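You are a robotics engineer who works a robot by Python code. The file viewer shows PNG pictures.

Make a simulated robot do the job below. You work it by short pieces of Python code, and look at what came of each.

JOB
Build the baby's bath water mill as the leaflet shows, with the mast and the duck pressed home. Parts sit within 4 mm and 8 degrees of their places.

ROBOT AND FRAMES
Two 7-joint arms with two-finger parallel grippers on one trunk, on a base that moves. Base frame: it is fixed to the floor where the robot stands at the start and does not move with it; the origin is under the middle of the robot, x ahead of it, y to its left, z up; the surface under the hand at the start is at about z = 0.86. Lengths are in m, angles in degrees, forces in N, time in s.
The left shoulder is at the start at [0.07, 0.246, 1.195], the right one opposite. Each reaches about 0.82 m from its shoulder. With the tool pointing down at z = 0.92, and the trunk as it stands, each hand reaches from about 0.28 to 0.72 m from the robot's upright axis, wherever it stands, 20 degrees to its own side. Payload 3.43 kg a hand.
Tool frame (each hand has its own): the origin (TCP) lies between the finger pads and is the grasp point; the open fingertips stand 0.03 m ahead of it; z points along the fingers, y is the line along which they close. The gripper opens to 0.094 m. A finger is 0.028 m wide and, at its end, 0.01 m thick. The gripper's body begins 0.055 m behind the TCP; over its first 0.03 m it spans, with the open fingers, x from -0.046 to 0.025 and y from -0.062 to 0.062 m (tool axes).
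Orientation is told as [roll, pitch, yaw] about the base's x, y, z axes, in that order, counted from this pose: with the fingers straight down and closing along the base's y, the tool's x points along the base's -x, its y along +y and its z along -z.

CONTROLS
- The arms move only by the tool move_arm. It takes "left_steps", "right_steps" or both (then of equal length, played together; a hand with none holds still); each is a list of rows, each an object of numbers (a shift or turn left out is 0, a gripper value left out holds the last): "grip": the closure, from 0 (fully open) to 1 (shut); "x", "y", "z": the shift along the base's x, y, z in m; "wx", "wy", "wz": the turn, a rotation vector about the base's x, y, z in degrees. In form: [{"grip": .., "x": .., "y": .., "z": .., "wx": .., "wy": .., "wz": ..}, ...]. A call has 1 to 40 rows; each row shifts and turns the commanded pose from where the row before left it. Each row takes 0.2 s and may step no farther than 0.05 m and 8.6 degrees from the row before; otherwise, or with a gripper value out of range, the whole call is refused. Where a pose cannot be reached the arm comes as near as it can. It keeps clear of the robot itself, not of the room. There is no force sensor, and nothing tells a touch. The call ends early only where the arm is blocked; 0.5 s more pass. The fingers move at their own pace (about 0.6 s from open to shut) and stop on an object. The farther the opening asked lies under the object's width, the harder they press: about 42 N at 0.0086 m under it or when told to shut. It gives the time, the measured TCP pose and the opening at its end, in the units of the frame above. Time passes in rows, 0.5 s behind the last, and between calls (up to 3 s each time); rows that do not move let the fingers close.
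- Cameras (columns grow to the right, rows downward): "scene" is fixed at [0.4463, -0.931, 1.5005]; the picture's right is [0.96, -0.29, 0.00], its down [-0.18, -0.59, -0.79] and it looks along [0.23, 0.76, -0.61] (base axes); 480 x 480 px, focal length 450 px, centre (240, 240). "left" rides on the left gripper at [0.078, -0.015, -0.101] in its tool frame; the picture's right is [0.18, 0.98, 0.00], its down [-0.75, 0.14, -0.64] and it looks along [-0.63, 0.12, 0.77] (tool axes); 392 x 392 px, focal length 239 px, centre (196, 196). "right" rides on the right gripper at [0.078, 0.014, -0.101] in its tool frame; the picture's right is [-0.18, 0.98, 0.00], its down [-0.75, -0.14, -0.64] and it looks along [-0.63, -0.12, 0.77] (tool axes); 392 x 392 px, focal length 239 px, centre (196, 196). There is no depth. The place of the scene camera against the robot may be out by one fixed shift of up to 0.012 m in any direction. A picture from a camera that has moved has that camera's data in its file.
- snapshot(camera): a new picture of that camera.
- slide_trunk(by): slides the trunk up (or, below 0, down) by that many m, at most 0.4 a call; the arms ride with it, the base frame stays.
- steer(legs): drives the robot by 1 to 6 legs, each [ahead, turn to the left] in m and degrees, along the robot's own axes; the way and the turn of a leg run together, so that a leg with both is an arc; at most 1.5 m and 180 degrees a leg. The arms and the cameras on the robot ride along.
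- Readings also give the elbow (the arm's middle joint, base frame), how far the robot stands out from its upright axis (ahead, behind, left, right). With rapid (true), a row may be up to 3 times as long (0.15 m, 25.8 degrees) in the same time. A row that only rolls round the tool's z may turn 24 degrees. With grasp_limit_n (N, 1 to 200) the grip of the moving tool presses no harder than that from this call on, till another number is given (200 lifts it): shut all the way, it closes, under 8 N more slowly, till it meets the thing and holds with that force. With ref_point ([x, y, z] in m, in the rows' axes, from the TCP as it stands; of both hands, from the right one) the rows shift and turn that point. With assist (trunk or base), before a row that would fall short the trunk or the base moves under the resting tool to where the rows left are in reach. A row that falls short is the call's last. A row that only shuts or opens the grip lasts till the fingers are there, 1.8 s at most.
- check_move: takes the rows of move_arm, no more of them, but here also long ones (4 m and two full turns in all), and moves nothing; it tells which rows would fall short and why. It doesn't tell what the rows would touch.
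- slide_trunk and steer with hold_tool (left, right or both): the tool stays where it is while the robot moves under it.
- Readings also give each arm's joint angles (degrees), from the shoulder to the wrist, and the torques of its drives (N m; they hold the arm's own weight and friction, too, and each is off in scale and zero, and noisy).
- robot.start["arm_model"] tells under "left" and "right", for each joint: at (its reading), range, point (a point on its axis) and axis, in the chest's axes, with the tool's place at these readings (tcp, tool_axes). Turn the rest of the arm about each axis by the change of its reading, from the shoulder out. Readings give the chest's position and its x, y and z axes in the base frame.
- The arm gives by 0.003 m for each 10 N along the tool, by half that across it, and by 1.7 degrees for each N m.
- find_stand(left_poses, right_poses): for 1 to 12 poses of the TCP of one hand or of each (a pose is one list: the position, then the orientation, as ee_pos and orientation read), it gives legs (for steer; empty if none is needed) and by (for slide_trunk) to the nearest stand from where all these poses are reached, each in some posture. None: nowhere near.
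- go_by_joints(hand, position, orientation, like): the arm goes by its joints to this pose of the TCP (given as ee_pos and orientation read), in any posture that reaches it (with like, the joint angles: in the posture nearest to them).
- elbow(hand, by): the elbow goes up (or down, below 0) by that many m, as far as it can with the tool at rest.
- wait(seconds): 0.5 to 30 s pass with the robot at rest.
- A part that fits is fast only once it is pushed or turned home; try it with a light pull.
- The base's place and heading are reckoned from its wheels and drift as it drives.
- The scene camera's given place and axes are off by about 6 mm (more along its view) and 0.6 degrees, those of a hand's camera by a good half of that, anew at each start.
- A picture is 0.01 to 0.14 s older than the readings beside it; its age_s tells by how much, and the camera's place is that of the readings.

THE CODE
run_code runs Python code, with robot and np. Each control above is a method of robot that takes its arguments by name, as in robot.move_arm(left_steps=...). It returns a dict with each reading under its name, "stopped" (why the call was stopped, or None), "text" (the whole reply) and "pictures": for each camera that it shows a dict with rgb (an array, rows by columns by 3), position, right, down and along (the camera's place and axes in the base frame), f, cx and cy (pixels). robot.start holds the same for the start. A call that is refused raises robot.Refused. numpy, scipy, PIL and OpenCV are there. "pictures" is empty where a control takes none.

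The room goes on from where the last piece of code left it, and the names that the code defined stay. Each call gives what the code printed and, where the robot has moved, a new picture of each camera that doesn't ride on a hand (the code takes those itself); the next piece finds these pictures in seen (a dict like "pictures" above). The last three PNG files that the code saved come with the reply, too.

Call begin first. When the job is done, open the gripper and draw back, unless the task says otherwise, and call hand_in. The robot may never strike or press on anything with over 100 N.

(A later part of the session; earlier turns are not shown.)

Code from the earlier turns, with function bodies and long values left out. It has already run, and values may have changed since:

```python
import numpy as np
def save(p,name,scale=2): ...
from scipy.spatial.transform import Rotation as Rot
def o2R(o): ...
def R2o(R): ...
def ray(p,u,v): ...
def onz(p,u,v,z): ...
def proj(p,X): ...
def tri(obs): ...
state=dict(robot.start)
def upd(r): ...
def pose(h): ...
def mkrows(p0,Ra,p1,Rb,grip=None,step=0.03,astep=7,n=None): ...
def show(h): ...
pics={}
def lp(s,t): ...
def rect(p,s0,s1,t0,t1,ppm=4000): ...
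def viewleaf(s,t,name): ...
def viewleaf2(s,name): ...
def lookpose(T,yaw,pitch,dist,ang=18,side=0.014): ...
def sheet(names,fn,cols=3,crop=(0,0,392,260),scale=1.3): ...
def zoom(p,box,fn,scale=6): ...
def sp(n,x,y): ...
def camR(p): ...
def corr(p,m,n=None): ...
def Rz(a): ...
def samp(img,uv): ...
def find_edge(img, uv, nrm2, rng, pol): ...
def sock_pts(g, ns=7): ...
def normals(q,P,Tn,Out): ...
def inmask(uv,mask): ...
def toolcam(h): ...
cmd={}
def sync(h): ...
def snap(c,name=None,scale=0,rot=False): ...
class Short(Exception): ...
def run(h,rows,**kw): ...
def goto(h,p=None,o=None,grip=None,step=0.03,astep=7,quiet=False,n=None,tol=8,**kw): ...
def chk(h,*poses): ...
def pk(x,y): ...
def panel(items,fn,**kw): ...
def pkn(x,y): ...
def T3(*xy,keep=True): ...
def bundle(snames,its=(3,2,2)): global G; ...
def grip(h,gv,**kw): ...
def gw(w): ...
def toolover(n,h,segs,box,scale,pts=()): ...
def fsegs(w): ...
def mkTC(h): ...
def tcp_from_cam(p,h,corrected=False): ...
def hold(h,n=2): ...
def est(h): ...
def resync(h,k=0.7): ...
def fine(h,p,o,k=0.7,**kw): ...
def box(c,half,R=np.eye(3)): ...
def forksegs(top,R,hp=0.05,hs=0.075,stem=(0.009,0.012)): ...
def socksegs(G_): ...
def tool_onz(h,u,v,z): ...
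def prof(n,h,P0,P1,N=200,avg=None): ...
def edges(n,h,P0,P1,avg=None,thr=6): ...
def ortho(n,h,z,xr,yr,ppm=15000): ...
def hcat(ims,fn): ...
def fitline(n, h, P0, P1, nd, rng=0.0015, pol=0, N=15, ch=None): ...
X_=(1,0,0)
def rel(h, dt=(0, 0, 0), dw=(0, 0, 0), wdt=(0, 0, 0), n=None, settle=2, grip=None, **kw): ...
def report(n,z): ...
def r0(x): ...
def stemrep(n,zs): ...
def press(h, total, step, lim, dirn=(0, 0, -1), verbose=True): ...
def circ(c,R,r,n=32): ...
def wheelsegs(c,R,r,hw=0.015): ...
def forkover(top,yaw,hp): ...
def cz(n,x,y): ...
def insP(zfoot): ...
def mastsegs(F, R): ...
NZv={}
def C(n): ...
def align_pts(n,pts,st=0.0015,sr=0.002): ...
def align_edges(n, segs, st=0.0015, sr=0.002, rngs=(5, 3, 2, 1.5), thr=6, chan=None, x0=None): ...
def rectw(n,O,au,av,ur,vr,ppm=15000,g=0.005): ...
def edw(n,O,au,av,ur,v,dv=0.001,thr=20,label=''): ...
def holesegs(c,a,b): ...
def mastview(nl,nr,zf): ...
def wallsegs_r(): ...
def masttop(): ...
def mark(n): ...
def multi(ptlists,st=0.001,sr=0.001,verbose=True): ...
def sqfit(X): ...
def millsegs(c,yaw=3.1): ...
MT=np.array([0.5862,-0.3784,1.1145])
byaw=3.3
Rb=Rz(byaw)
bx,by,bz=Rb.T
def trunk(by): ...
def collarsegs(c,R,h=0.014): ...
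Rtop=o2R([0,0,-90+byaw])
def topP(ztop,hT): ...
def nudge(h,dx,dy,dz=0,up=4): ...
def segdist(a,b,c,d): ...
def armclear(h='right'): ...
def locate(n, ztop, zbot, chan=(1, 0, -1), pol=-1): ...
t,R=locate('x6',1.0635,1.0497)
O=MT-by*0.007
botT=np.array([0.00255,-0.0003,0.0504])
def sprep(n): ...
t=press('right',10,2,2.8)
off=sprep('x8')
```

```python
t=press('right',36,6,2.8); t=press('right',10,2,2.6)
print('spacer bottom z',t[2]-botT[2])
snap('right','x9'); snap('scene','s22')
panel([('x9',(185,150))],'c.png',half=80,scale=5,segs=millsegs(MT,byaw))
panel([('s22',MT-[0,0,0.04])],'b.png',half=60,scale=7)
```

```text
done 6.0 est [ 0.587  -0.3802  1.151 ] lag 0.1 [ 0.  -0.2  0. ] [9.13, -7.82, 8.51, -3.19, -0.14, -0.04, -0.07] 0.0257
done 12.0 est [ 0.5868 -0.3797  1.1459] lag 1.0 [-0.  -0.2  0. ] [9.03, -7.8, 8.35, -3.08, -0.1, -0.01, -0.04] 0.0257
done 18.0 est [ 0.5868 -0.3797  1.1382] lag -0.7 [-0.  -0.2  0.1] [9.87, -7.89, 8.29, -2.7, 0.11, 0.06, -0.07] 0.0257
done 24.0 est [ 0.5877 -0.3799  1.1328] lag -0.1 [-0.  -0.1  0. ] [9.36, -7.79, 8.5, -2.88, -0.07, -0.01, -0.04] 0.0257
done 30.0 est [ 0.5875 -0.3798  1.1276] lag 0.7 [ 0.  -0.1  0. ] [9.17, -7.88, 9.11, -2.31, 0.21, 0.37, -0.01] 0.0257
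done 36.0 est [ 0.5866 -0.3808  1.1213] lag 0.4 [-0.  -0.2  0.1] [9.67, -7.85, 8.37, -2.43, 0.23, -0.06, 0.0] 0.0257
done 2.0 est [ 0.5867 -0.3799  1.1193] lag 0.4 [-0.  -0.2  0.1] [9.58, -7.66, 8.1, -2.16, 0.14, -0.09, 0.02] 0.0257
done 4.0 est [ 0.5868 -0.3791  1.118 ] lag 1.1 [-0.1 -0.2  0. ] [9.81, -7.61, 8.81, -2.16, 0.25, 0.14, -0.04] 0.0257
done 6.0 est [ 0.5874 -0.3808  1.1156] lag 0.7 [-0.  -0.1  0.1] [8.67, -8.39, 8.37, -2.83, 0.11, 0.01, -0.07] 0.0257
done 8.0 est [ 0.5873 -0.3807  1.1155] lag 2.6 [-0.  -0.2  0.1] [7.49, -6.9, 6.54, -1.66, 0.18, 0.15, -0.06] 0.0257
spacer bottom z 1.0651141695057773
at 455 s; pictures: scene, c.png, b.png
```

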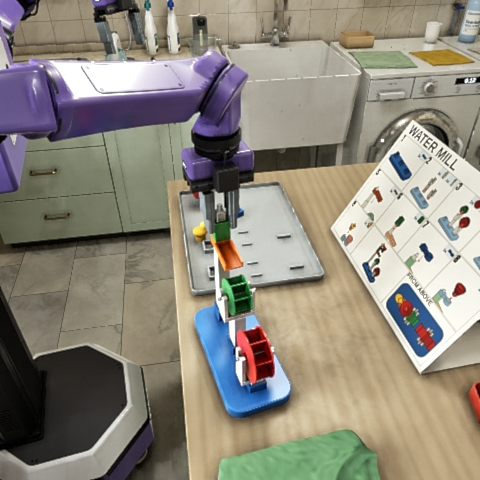

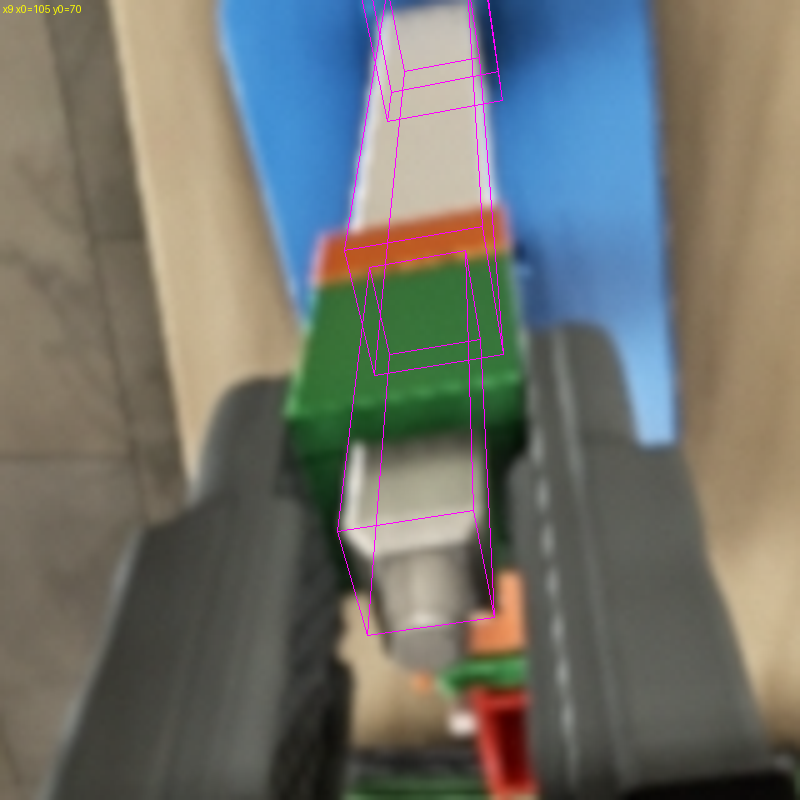

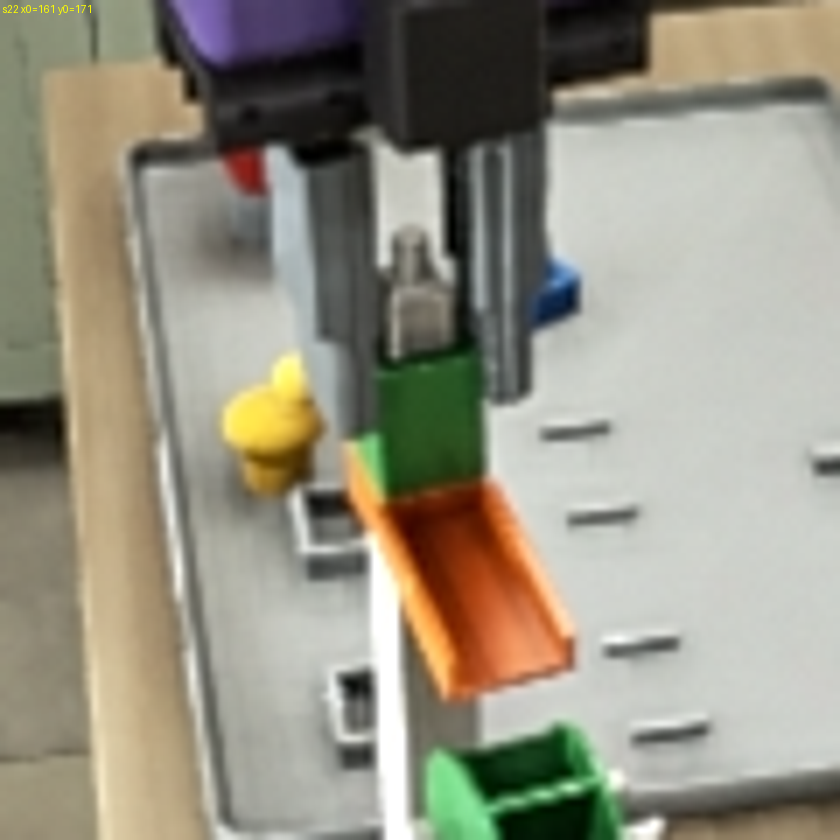

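```python
rel('right',(0,0,-2))
grip('right',gw(0.048))
goto('right',cmd['right'][0]+[0,0,0.07],None,step=0.015,quiet=True); hold('right',3); snap('right','y0')
goto('right',[0.66,-0.26,1.20],[0,0,-50],quiet=True)
goto('right',[0.70,-0.10,1.08],[0,0,40],quiet=True); armclear()
def roll(h,deg):
    n=int(np.ceil(abs(deg)/12)); r=run(h,[{'wz':deg/n}]*n); p0,Ra=cmd[h]; cmd[h]=(p0,Rz(deg)@Ra)
    t,R=pose(h); er=Rot.from_matrix(R@cmd[h][1].T).as_rotvec(degrees=True); print('rolled',R2o(R).round(1),er.round(1),state[h+'_joint angles'])
    if r.get('stopped') or 'out of reach' in r['text']: print(r['text']); sync(h); raise Short()
roll('right',162.3)
hoC=np.array([0.7088,-0.0472,0.8794]); Rh=Rz(-67.8)
gho=hoC+Rh@[0,-0.008,0]; gho[2]=0.899
Rgh=o2R([0,0,-157.8])
chk('right',(gho+[0,0,0.03],Rgh),(gho,Rgh))
panel([('y0',(180,120))],'a.png',half=60,scale=7,segs=millsegs(MT,byaw)+collarsegs(np.array([*MT[:2],1.0985]),Rb,0.034))
```

```text
cmd [ 0.5876 -0.3796  1.1149] est [ 0.5874 -0.3807  1.1156] err [-0.2 -1.1  0.7] [-0.05 -0.13  0.04] w 0.0257
width 0.0485
elbow [ 0.4732 -0.3397  1.3297] to mast: upper 0.199 fore 0.184
rolled [   0.4    0.  -157.9] [-0.4 -0.2 -0.2] [88.7, 27.1, 96.4, 82.0, -52.7, -117.7, -108.0]
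3 every row is in reach
at 467 s; pictures: scene, a.png
```

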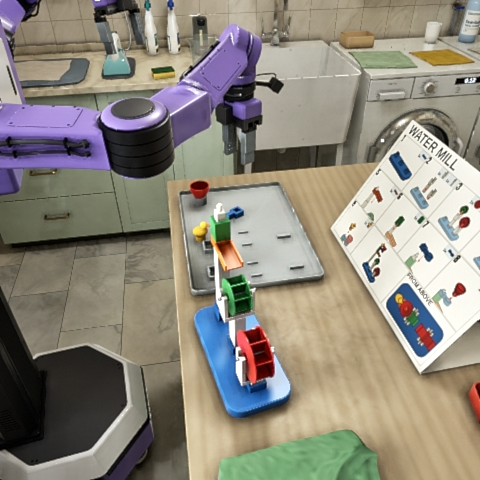

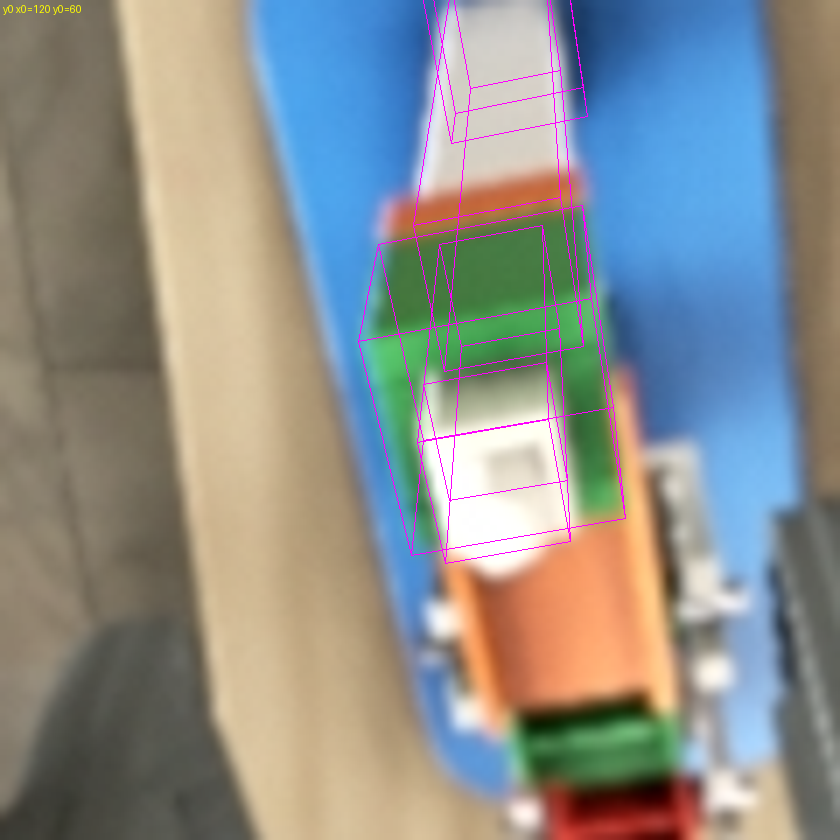

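```python
armclear()
r=upd(robot.elbow(hand='right',by=0.2)); show('right'); armclear(); print([l for l in r['text'].split('\n') if 'elbow' in l or 'allow' in l])
hold('right'); resync('right',1)
```

```text
elbow [ 0.4846 -0.3505  1.2427] to mast: upper 0.128 fore 0.122
right [ 0.6993 -0.0982  1.0797] [0.2, 0.1, -158.0] w 0.0485 q [137.1, -6.3, 18.0, 82.2, 7.9, -65.0, -161.4] t 469.0
elbow [ 0.4283 -0.2049  1.4347] to mast: upper 0.344 fore 0.290
['left_elbow: [0.2599, 0.5306, 1.2849]', 'right_elbow: [0.4283, -0.2049, 1.4347]']
resync [-0.9  1.  -0.3] [-0.32 -0.2  -0.29]
at 470 s; pictures: scene
```

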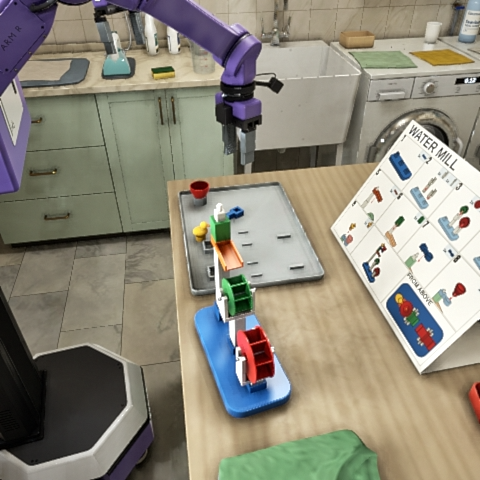

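```python
def armclear(h='right',lim=0.135):
    t,R=pose(h); el=np.array(state[h+'_elbow']); wr=t-0.19*R[:,2]; sh=np.array(state['chest position'])+[0.07,-0.246 if h=='right' else 0.246,0]
    m0=np.array([*MT[:2],0.9]);m1=np.array([*MT[:2],1.17]); a,b=segdist(sh,el,m0,m1),segdist(el,wr,m0,m1)
    print('elbow',el,'to mast: upper %.3f fore %.3f'%(a,b),'q',state[h+'_joint angles'])
    if min(a,b)<lim: raise Short('elbow near mast')
for z in(1.04,1.0,0.96):
    goto('right',[*gho[:2],z],Rgh,quiet=True); armclear()
fine('right',gho+[0,0,0.03],Rgh); armclear(); snap('right','y1')
panel([('y1',hoC+Rh@[0,-0.02,0])],'a.png',half=70,scale=6,segs=collarsegs(hoC,Rh))
```

```text
elbow [ 0.451  -0.1948  1.4016] to mast: upper 0.322 fore 0.293 q [128.9, -7.8, 24.3, 76.7, -0.1, -63.7, -153.1]
elbow [ 0.465  -0.1974  1.3787] to mast: upper 0.301 fore 0.276 q [123.4, -7.3, 25.0, 75.8, -5.9, -59.5, -151.9]
elbow [ 0.4802 -0.1989  1.3532] to mast: upper 0.278 fore 0.258 q [117.5, -6.9, 25.5, 73.9, -11.4, -56.3, -150.6]
resync [ 0.3 -2.9  2.4] [ 0.02 -0.19 -0.23]
at [ 0.7011 -0.0507  0.9285] err [-0.3 -0.5 -0.5] [0.12 0.43 0.31] q [112.5, -7.8, 24.7, 70.6, -12.8, -54.6, -151.7]
elbow [ 0.4875 -0.1938  1.3292] to mast: upper 0.263 fore 0.249 q [112.5, -7.8, 24.7, 70.6, -12.8, -54.6, -151.7]
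at 475 s; pictures: scene, a.png
```

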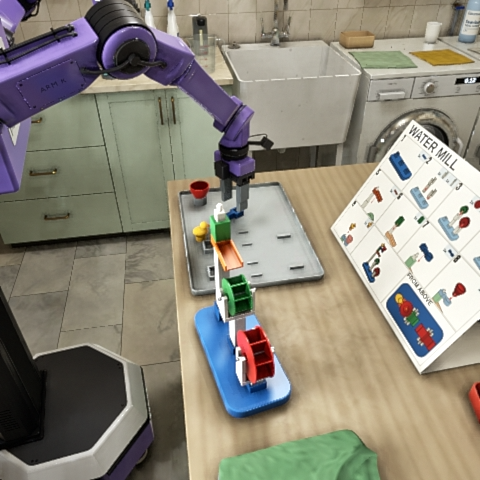

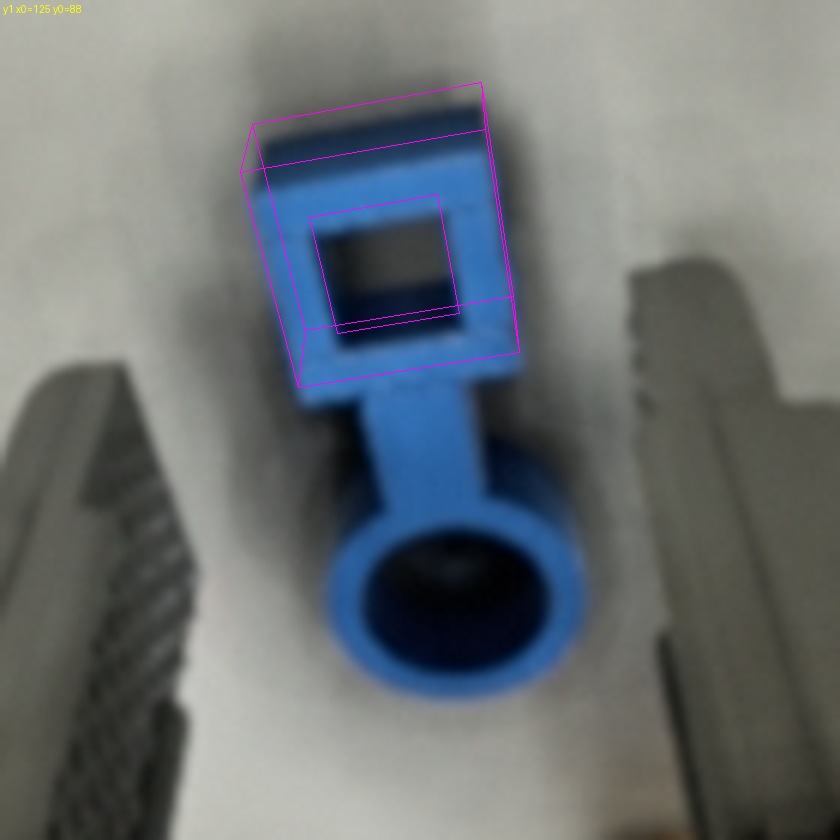

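```python
g2=gho+Rgh@[-0.001,0,0]
goto('right',g2+[0,0,0.015],None,step=0.008,quiet=True); hold('right'); tg,Rg=est('right'); print(tg,'in tool',Rg.T@(hoC-tg)); snap('right','y2'); za=tg[2]-hoC[2]
goto('right',g2+[0,0,0.0005],None,step=0.005,quiet=True); hold('right'); tg,Rg=est('right'); print(tg,'in tool',Rg.T@(hoC-tg),state['right_joint torques']); snap('right','y3'); zc=tg[2]-hoC[2]
grip('right',1,grasp_limit_n=20)
goto('right',g2+[0,0,0.02],None,step=0.007,quiet=True)
goto('right',g2+[0,0,0.07],None,step=0.02); hold('right'); snap('right','y4')
hcat([ortho(n,'right',z,(-0.045,0.035),(-0.022,0.022),ppm=10000) for n,z in(('y2',za),('y3',zc),('y4',zc))],'a.png')
```

```text
[ 0.7004 -0.0492  0.9139] in tool [0.0087 0.0015 0.0345]
[ 0.7004 -0.0497  0.8996] in tool [0.0088 0.001  0.0202] [17.96, 2.65, 3.08, -5.5, -0.06, -0.14, -0.03]
width 0.0254
right cmd [ 0.7005 -0.0506  0.969 ] [   0.     0.  -157.8] err [-0.1  2.8 -1.6] [0.1 0.5 0.3] w 0.0254 q [117.9, -6.2, 26.7, 73.7, -11.6, -58.0, -150.3]
at 483 s; pictures: scene, a.png
```

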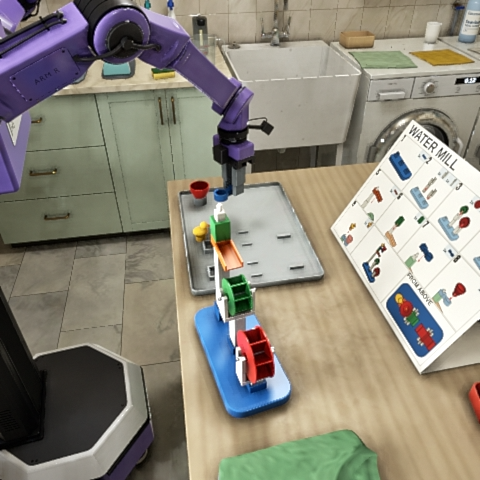

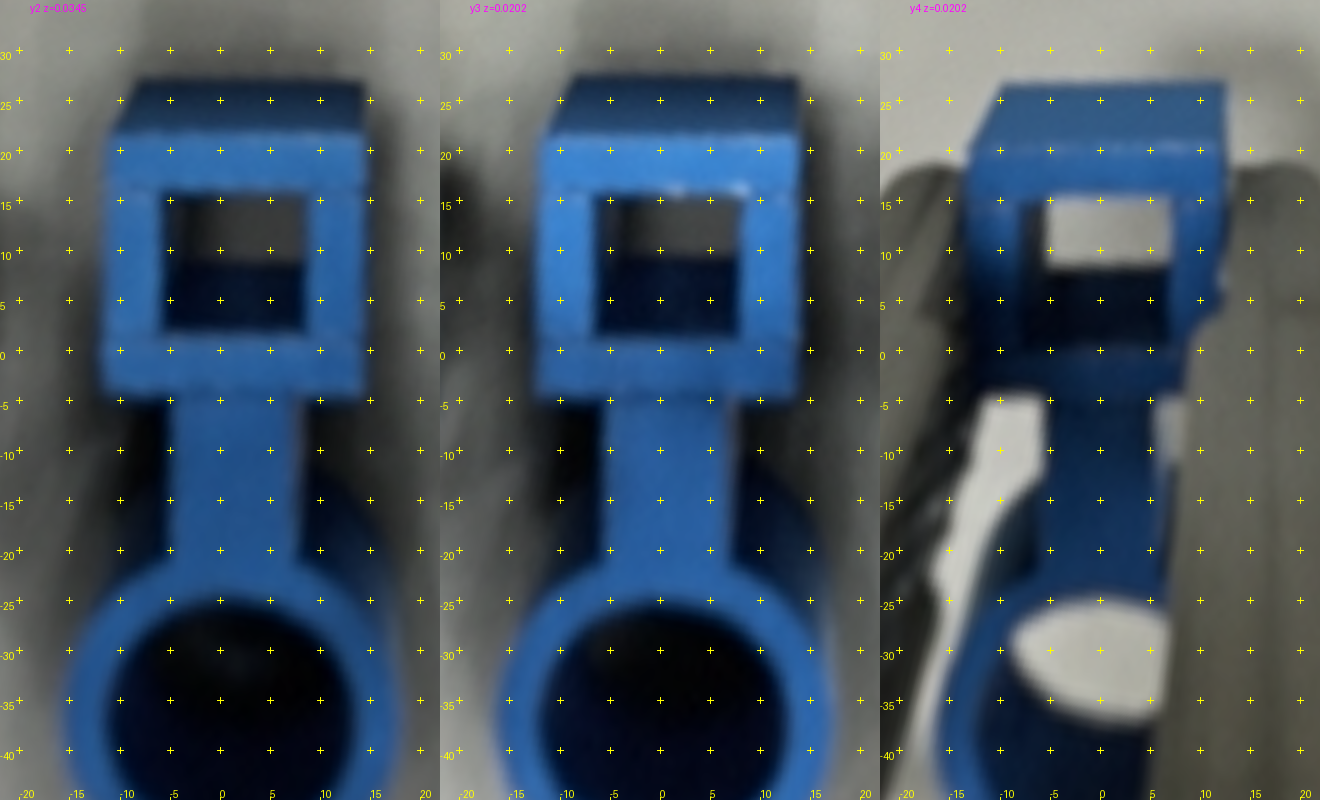

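```python
holeT=np.array([0.0080,-0.0004,0.0202])
goto('right',[0.70,-0.10,1.10],None,quiet=True); armclear()
roll('right',-120); armclear(); roll('right',-110); armclear()
goto('right',[0.67,-0.25,1.20],[0,0,-55],quiet=True); armclear()
goto('right',topP(1.18,holeT),Rtop,quiet=True)
fine('right',topP(1.147,holeT),Rtop,step=0.012); snap('right','y5'); snap('scene','s23')
sg=millsegs(MT,byaw)+collarsegs(np.array([*MT[:2],1.0985]),Rb,0.034)
panel([('y5',(180,130))],'a.png',half=60,scale=7,segs=sg)
panel([('s23',MT)],'b.png',half=40,scale=10,segs=sg)
```

```text
elbow [ 0.4355 -0.2499  1.4293] to mast: upper 0.323 fore 0.279 q [134.8, 3.2, 28.3, 81.1, -5.0, -71.5, -151.2]
rolled [-0.2 -0.3 82.4] [ 0.3 -0.2  0.2] [140.7, -12.1, 11.7, 81.6, 20.5, -67.2, -48.6]
elbow [ 0.4125 -0.1801  1.4456] to mast: upper 0.364 fore 0.306 q [140.7, -12.1, 11.7, 81.6, 20.5, -67.2, -48.6]
rolled [ -0.5  -0.1 -27.6] [-0.5  0.1  0.2] [140.4, -12.7, 11.3, 81.0, 21.0, -68.1, 61.6]
elbow [ 0.4149 -0.1769  1.4412] to mast: upper 0.363 fore 0.307 q [140.4, -12.7, 11.3, 81.0, 21.0, -68.1, 61.6]
elbow [ 0.3511 -0.2345  1.5033] to mast: upper 0.390 fore 0.271 q [156.9, -3.0, -2.5, 91.0, 25.8, -78.0, 74.3]
resync [ 1.5  0.4 -0.1] [-0.11  0.08  0.27]
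at [ 0.5885 -0.3859  1.1672] err [1.4 0.4 0. ] [-0.11  0.08  0.27] q [164.0, 1.0, -22.0, 108.2, 24.1, -66.6, 79.9]
at 495 s; pictures: scene, a.png, b.png
```

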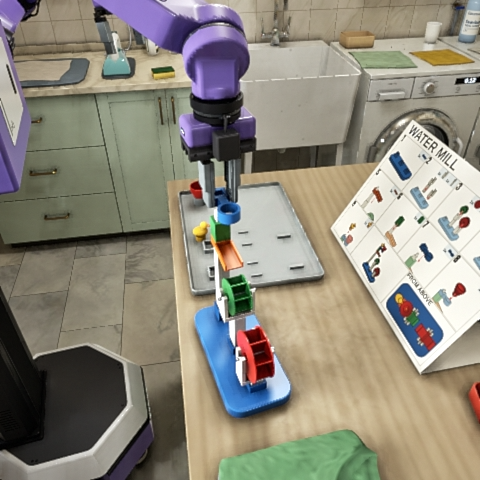

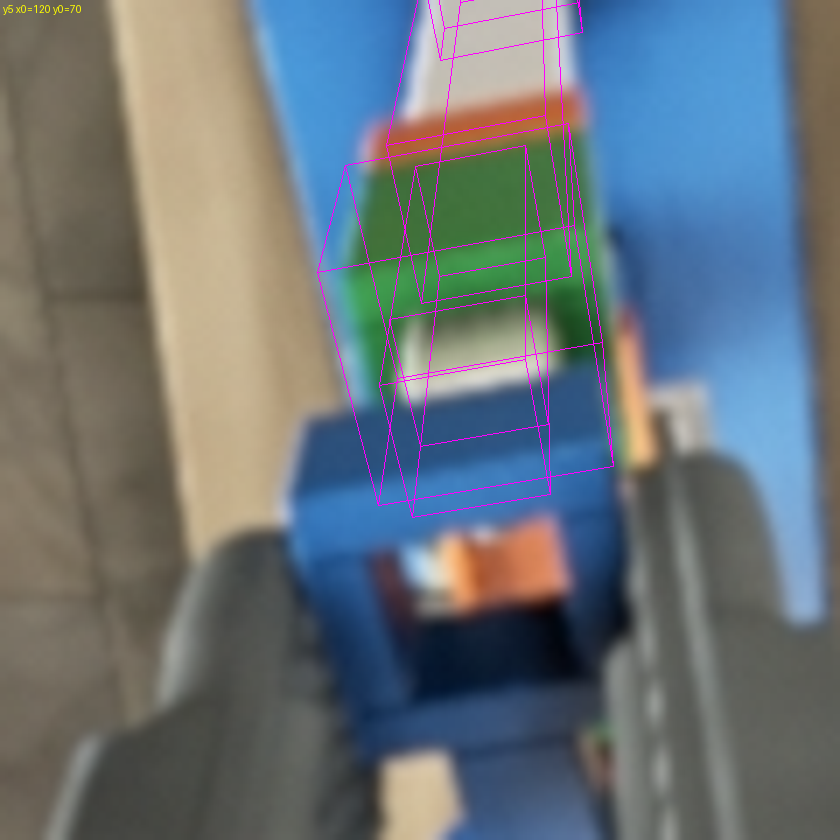

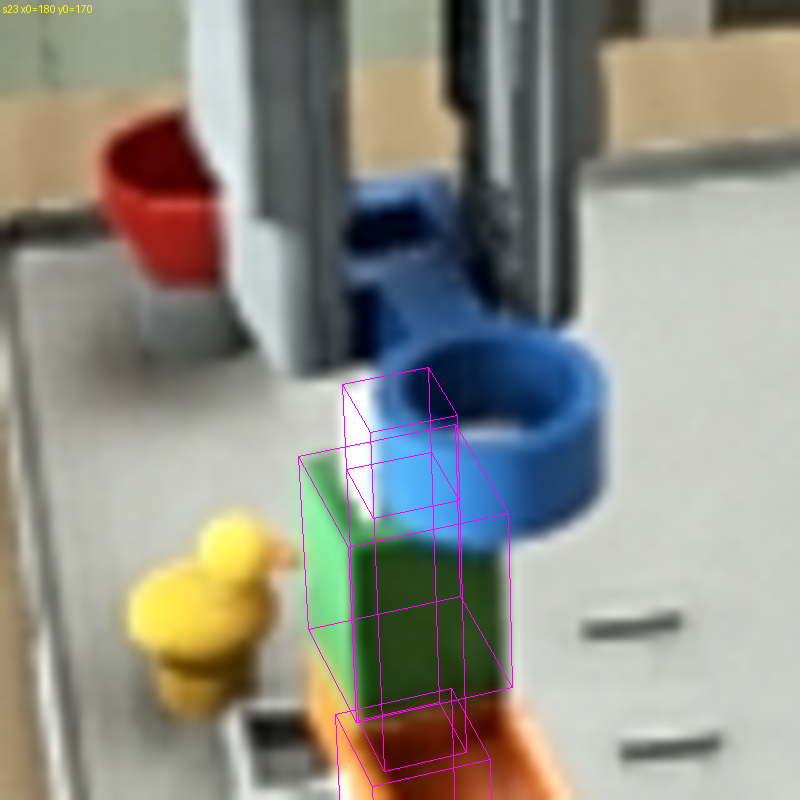

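```python
def locate2(n):
    V=lambda x,y,z:np.array([*MT[:2],z])+Rb@[x,y,0]; h=0.0130
    segs=[(V(-h,h,1.0497),V(h,h,1.0497),by,0),(V(-h,h,1.0645),V(h,h,1.0645),by,0),(V(-h,h,1.0645),V(-h,h,1.0985),-bx,0),(V(h,h,1.0645),V(h,h,1.0985),bx,0)]
    align_edges(n,segs,st=0.0012,sr=0.001,rngs=(4,2.5,1.5),chan=(-0.5,1,-0.7),thr=3)
    t,R=tcp_from_cam(pics[n],'right'); return t+NZv[n][:3],R
for n in('y0','y5'): t,R=locate2(n); print(t)
print('hole vs mast',(Rb.T@(t+R@holeT-MT)*1e3).round(2))
hcat([rectw('y0',[*MT[:2],1.0985],bx,by,(-0.018,0.018),(-0.02,0.03)),rectw('y0',MT,bx,by,(-0.015,0.015),(-0.02,0.03)),rectw('y5',[*MT[:2],1.0985],bx,by,(-0.018,0.018),(-0.02,0.03))],'a.png')
```

```text
y0 nz [-0.4  0.6  2.9] [-0.  0. -0.] used 21 / 28 rms 0.27
[ 0.5866 -0.3793  1.1878]
y5 nz [-2.   1.4  2.4] [ 0.    0.01 -0.01] used 22 / 28 rms 0.31
[ 0.5871 -0.3848  1.1698]
hole vs mast [ 0.04  1.52 35.08]
at 495 s; pictures: a.png
```

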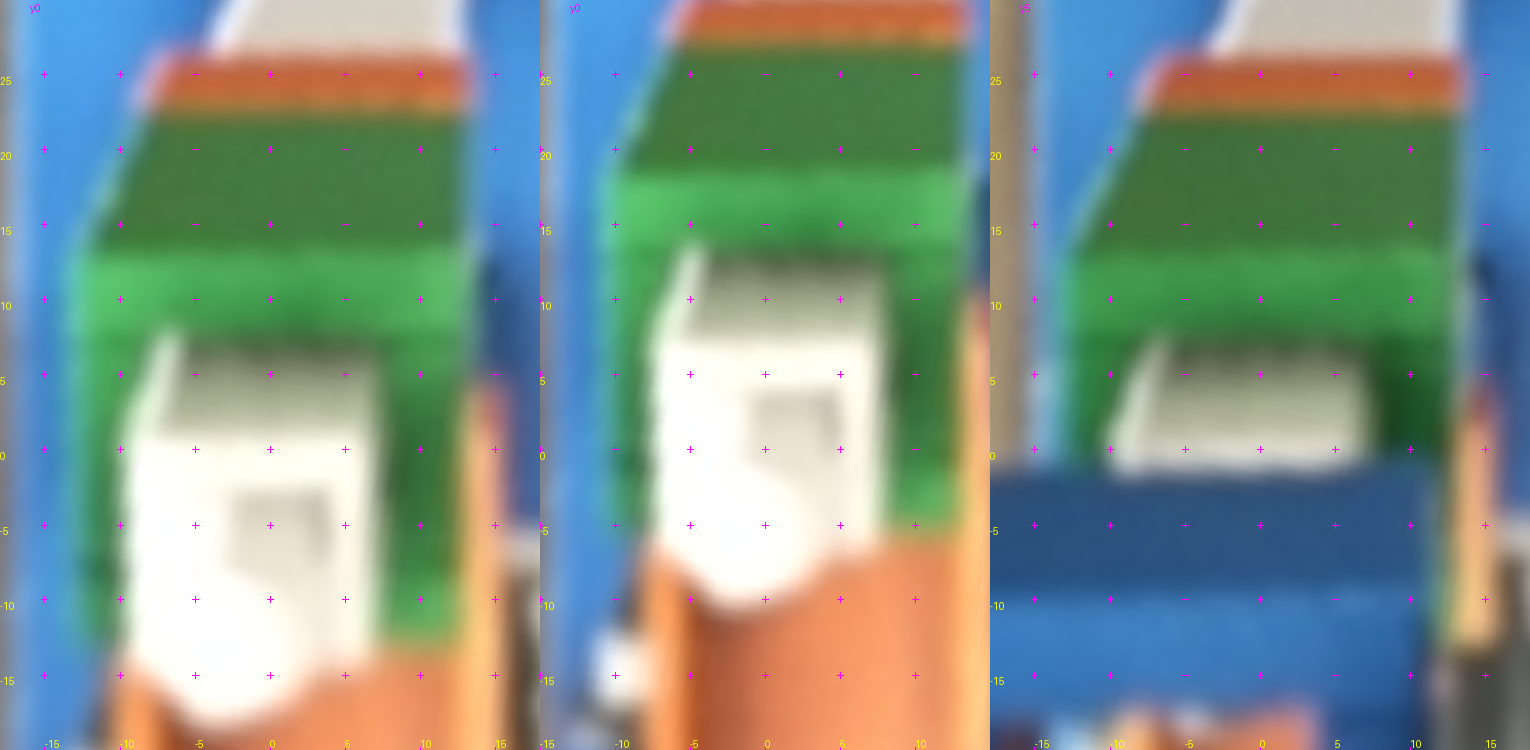

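```python
t=rel('right',wdt=(0,-0.3,-15.5),n=6); snap('right','y6'); zp=t[2]-1.127; print(zp)
def pegview(n,zp): hcat([ortho(n,'right',holeT[2],(holeT[0]-0.0125,holeT[0]+0.0125),(-0.015,0.015),ppm=22000),ortho(n,'right',zp,(holeT[0]-0.0125,holeT[0]+0.0125),(-0.015,0.015),ppm=22000)],'a.png')
pegview('y6',zp)
```

```text
cmd [ 0.5871 -0.3867  1.1517] est [ 0.5868 -0.3847  1.1517] err [-0.3  2.   0. ] [-0.08  0.12  0.25] w 0.0254
0.02471078404124638
at 497 s; pictures: scene, a.png
```

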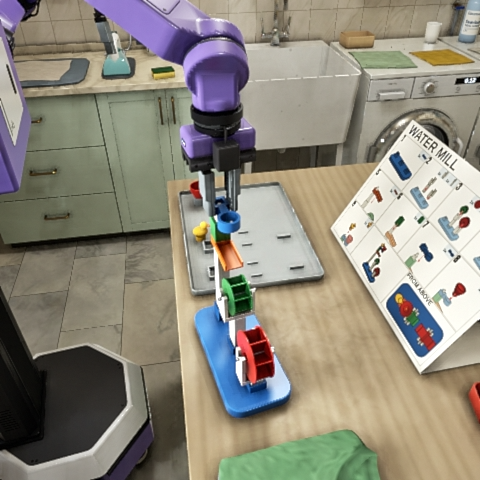

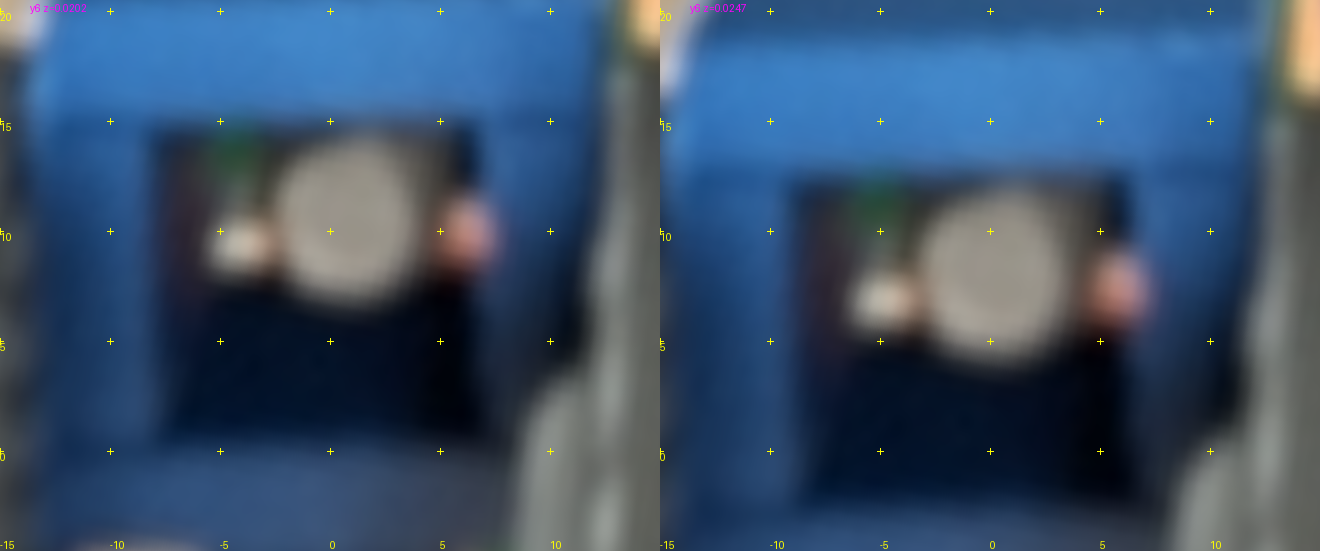

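```python
t=nudge('right',0.1,0.7,1.0); snap('right','y7'); print(t[2]-1.127)
pegview('y7',0.0237)
```

```text
cmd [ 0.5878 -0.3865  1.1557] est [ 0.5889 -0.3859  1.1551] err [ 1.1  0.7 -0.6] [-0.05  0.03  0.2 ] w 0.0254
cmd [ 0.5878 -0.3865  1.1507] est [ 0.5876 -0.3865  1.1494] err [-0.2  0.  -1.3] [-0.06  0.08  0.23] w 0.0254
0.02241303538688655
at 498 s; pictures: scene, a.png
```

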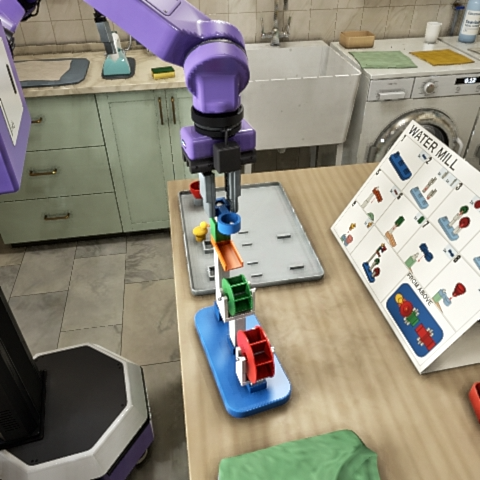

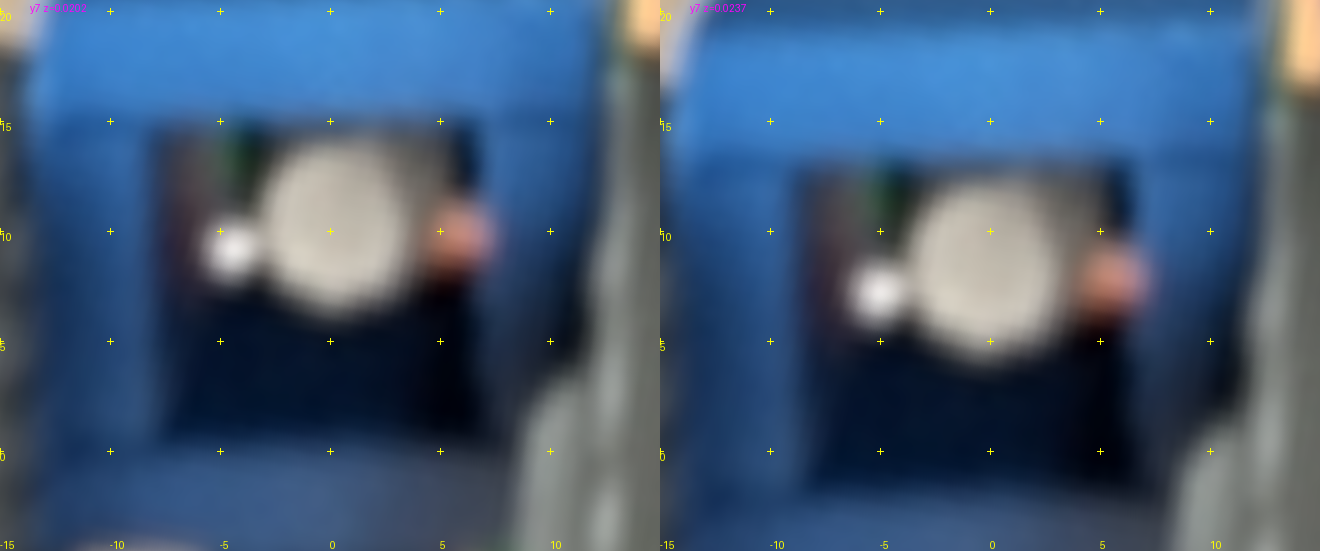

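```python
t=press('right',22,2,2.6); print('holder top z',t[2]-holeT[2])
snap('right','y8'); snap('scene','s24')
pegview('y8',t[2]-1.127)
panel([('s24',MT)],'b.png',half=40,scale=10)
```

```text
done 2.0 est [ 0.5882 -0.3866  1.1475] lag -1.2 [-0.2  0.1  0.3] [10.74, -2.27, -0.7, -6.66, -0.06, -0.08, -0.06] 0.0254
done 4.0 est [ 0.5872 -0.3853  1.1471] lag 0.4 [-0.1  0.   0.2] [10.71, -2.49, -0.78, -6.74, -0.08, -0.09, -0.06] 0.0254
done 6.0 est [ 0.5879 -0.3857  1.1436] lag -1.1 [-0.1  0.1  0.2] [11.12, -2.58, -1.0, -6.64, -0.13, -0.19, -0.06] 0.0254
done 8.0 est [ 0.5872 -0.3865  1.1429] lag 0.2 [-0.1  0.1  0.3] [10.87, -2.33, -0.77, -6.69, -0.07, -0.17, -0.03] 0.0254
done 10.0 est [ 0.5872 -0.3857  1.1403] lag -0.4 [-0.1 -0.   0.2] [10.44, -2.81, -0.57, -6.83, -0.04, -0.35, 0.01] 0.0254
done 12.0 est [ 0.5874 -0.3857  1.1382] lag -0.5 [-0.1  0.1  0.2] [10.6, -2.31, -0.65, -6.58, -0.09, -0.06, -0.07] 0.0254
done 14.0 est [ 0.5875 -0.3863  1.1364] lag -0.3 [-0.1  0.   0.2] [10.52, -2.28, -1.08, -6.65, -0.22, -0.04, -0.06] 0.0254
done 16.0 est [ 0.5874 -0.3865  1.135 ] lag 0.3 [-0.1  0.   0.2] [9.7, -2.65, -0.56, -6.56, -0.05, -0.04, -0.04] 0.0254
done 18.0 est [ 0.5867 -0.3857  1.1349] lag 2.2 [-0.1 -0.1  0.3] [8.09, -1.86, -0.15, -4.89, 0.03, -0.06, -0.08] 0.0254
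done 20.0 est [ 0.5871 -0.3855  1.1341] lag 3.4 [-0.1 -0.1  0.2] [6.76, -1.1, -0.57, -3.5, -0.11, -0.1, -0.08] 0.0254
holder top z 1.1139151591333478
at 506 s; pictures: scene, a.png, b.png
```

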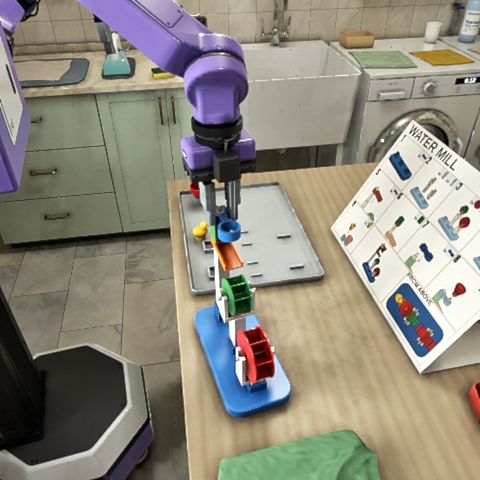

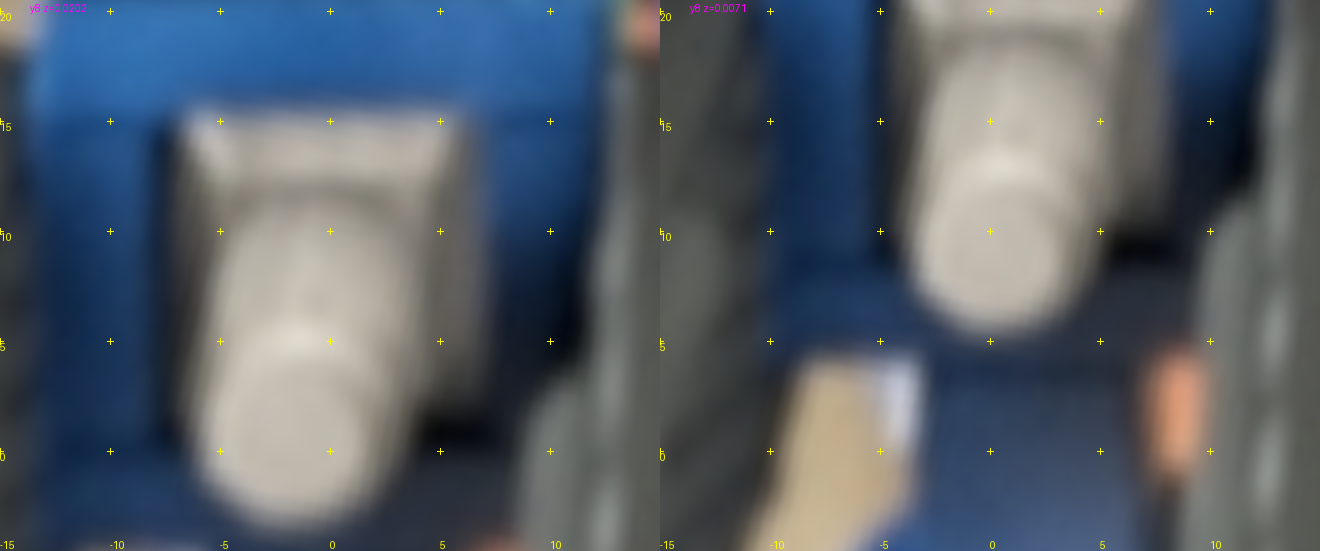

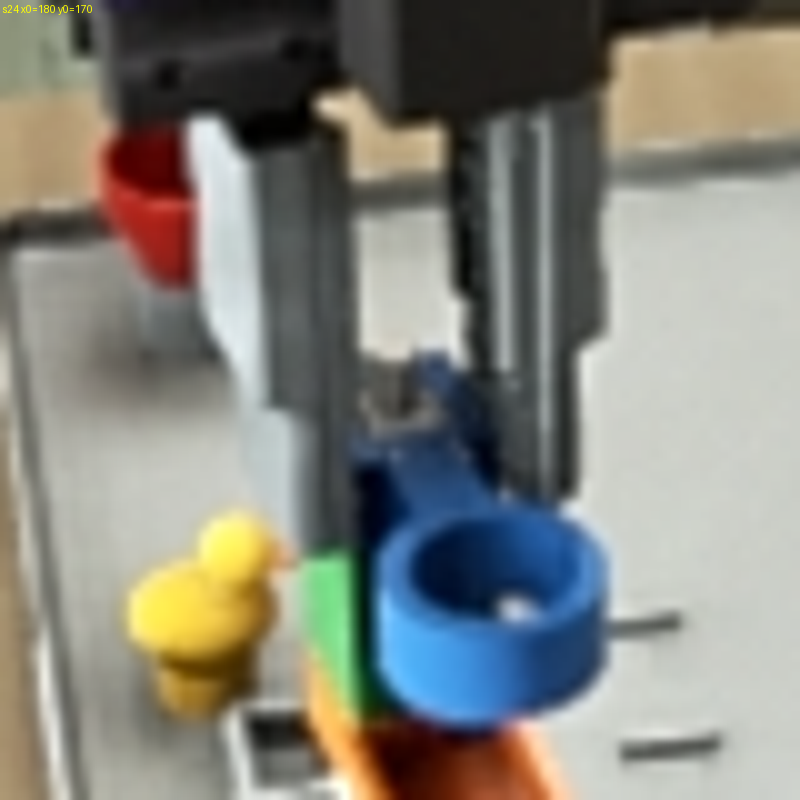

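```python
rel('right',(0,0,-3.5))
grip('right',gw(0.05))
goto('right',cmd['right'][0]+[0,0,0.05],None,step=0.015,quiet=True); hold('right',3); snap('right','z0')
goto('right',[0.589,-0.43,1.19],None,grip=0,quiet=True); hold('right',3); snap('right','z1')
goto('right',[0.60,-0.41,1.19],[0,0,3],quiet=True); hold('right',3); snap('right','z2')
goto('right',[0.66,-0.26,1.19],[0,0,0],quiet=True); goto('right',[0.66,-0.12,1.06],[0,0,0],quiet=True); armclear()
vs=[([0.615,-0.10,0.97],[0,0,0]),([0.66,-0.10,0.975],[0,0,0]),([0.60,-0.11,0.97],[0,0,-85]),([0.60,-0.15,0.975],[0,0,-85]),([0.61,-0.08,0.955],[0,-35,-85])]
for i,(p_,o_) in enumerate(vs):
    goto('right',p_,o_,quiet=True); armclear(); hold('right',3); snap('right','d%d'%i)
sheet(['z0','z1','z2'],'a.png',cols=2,scale=1.9)
sheet(['d%d'%i for i in range(5)],'sheet.png',cols=2,scale=1.9)
```

```text
cmd [ 0.5878 -0.3865  1.1342] est [ 0.5883 -0.3858  1.1353] err [0.5 0.7 1.1] [-0.06  0.01  0.15] w 0.0254
width 0.0507
elbow [ 0.4093 -0.2043  1.455 ] to mast: upper 0.361 fore 0.273 q [142.8, -7.1, 15.1, 95.0, 9.4, -55.7, 34.5]
elbow [ 0.4233 -0.1731  1.4255] to mast: upper 0.354 fore 0.270 q [136.2, -13.0, 15.6, 102.7, 5.8, -37.5, 32.9]
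elbow [ 0.4403 -0.179   1.4074] to mast: upper 0.337 fore 0.265 q [131.2, -12.0, 13.8, 91.9, 7.0, -45.0, 33.2]
elbow [ 0.4156 -0.1661  1.4341] to mast: upper 0.363 fore 0.263 q [138.9, -14.6, 13.8, 107.1, 12.1, -34.8, 111.0]
elbow [ 0.4174 -0.1954  1.4433] to mast: upper 0.356 fore 0.226 q [139.7, -9.2, 10.8, 110.3, 8.4, -33.4, 107.6]
!! [-1.4 -6.5 -0.3] ["right hand out of reach, approached as far as the arm can: row 5 (row 5: the arm would meet the robot's body; short by 0.006 m and 3.0 degrees)", "right joints allow a turn about the tool's z of: [0.0, -360.0]", 'trunk travel left (down, up): [-0.825, 0.015]'] None
Traceback (most recent call last):
  File "code106", line 10, in <module>
    goto('right',p_,o_,quiet=True); armclear(); hold('right',3); snap('right','d%d'%i)
    ~~~~^^^^^^^^^^^^^^^^^^^^^^^^^^
  File "code18", line 22, in goto
    raise Short()
Short
at 530 s; pictures: scene
```

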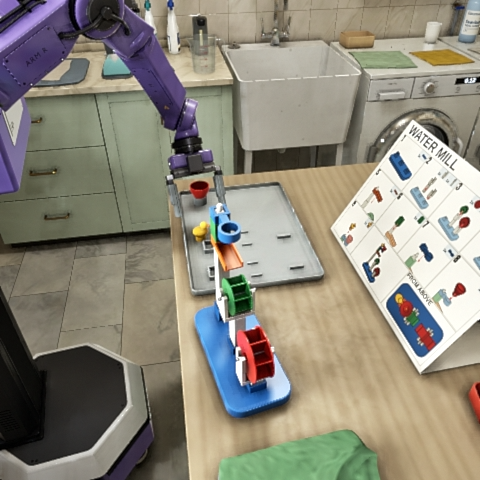

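```python
hold('right',3); sync('right'); snap('right','d4'); resync('right',0.7)
goto('right',[0.62,-0.06,1.02],[0,0,-85]); armclear()
sheet(['z0','z1','z2'],'a.png',cols=2,scale=1.9)
sheet(['d%d'%i for i in range(5)],'sheet.png',cols=2,scale=1.9)
```

```text
resync [-0.3 -0.  -0. ] [-0.02 -0.11  0.08]
right cmd [ 0.62 -0.06  1.02] [  0.   0. -85.] err [ 0.3  1.1 -0.4] [-0.4 -0.1  0.2] w 0.0939 q [132.0, 4.6, 35.2, 99.6, -25.9, -55.2, 151.9]
elbow [ 0.4425 -0.2526  1.4192] to mast: upper 0.312 fore 0.271 q [132.0, 4.6, 35.2, 99.6, -25.9, -55.2, 151.9]
at 533 s; pictures: scene, a.png, sheet.png
```

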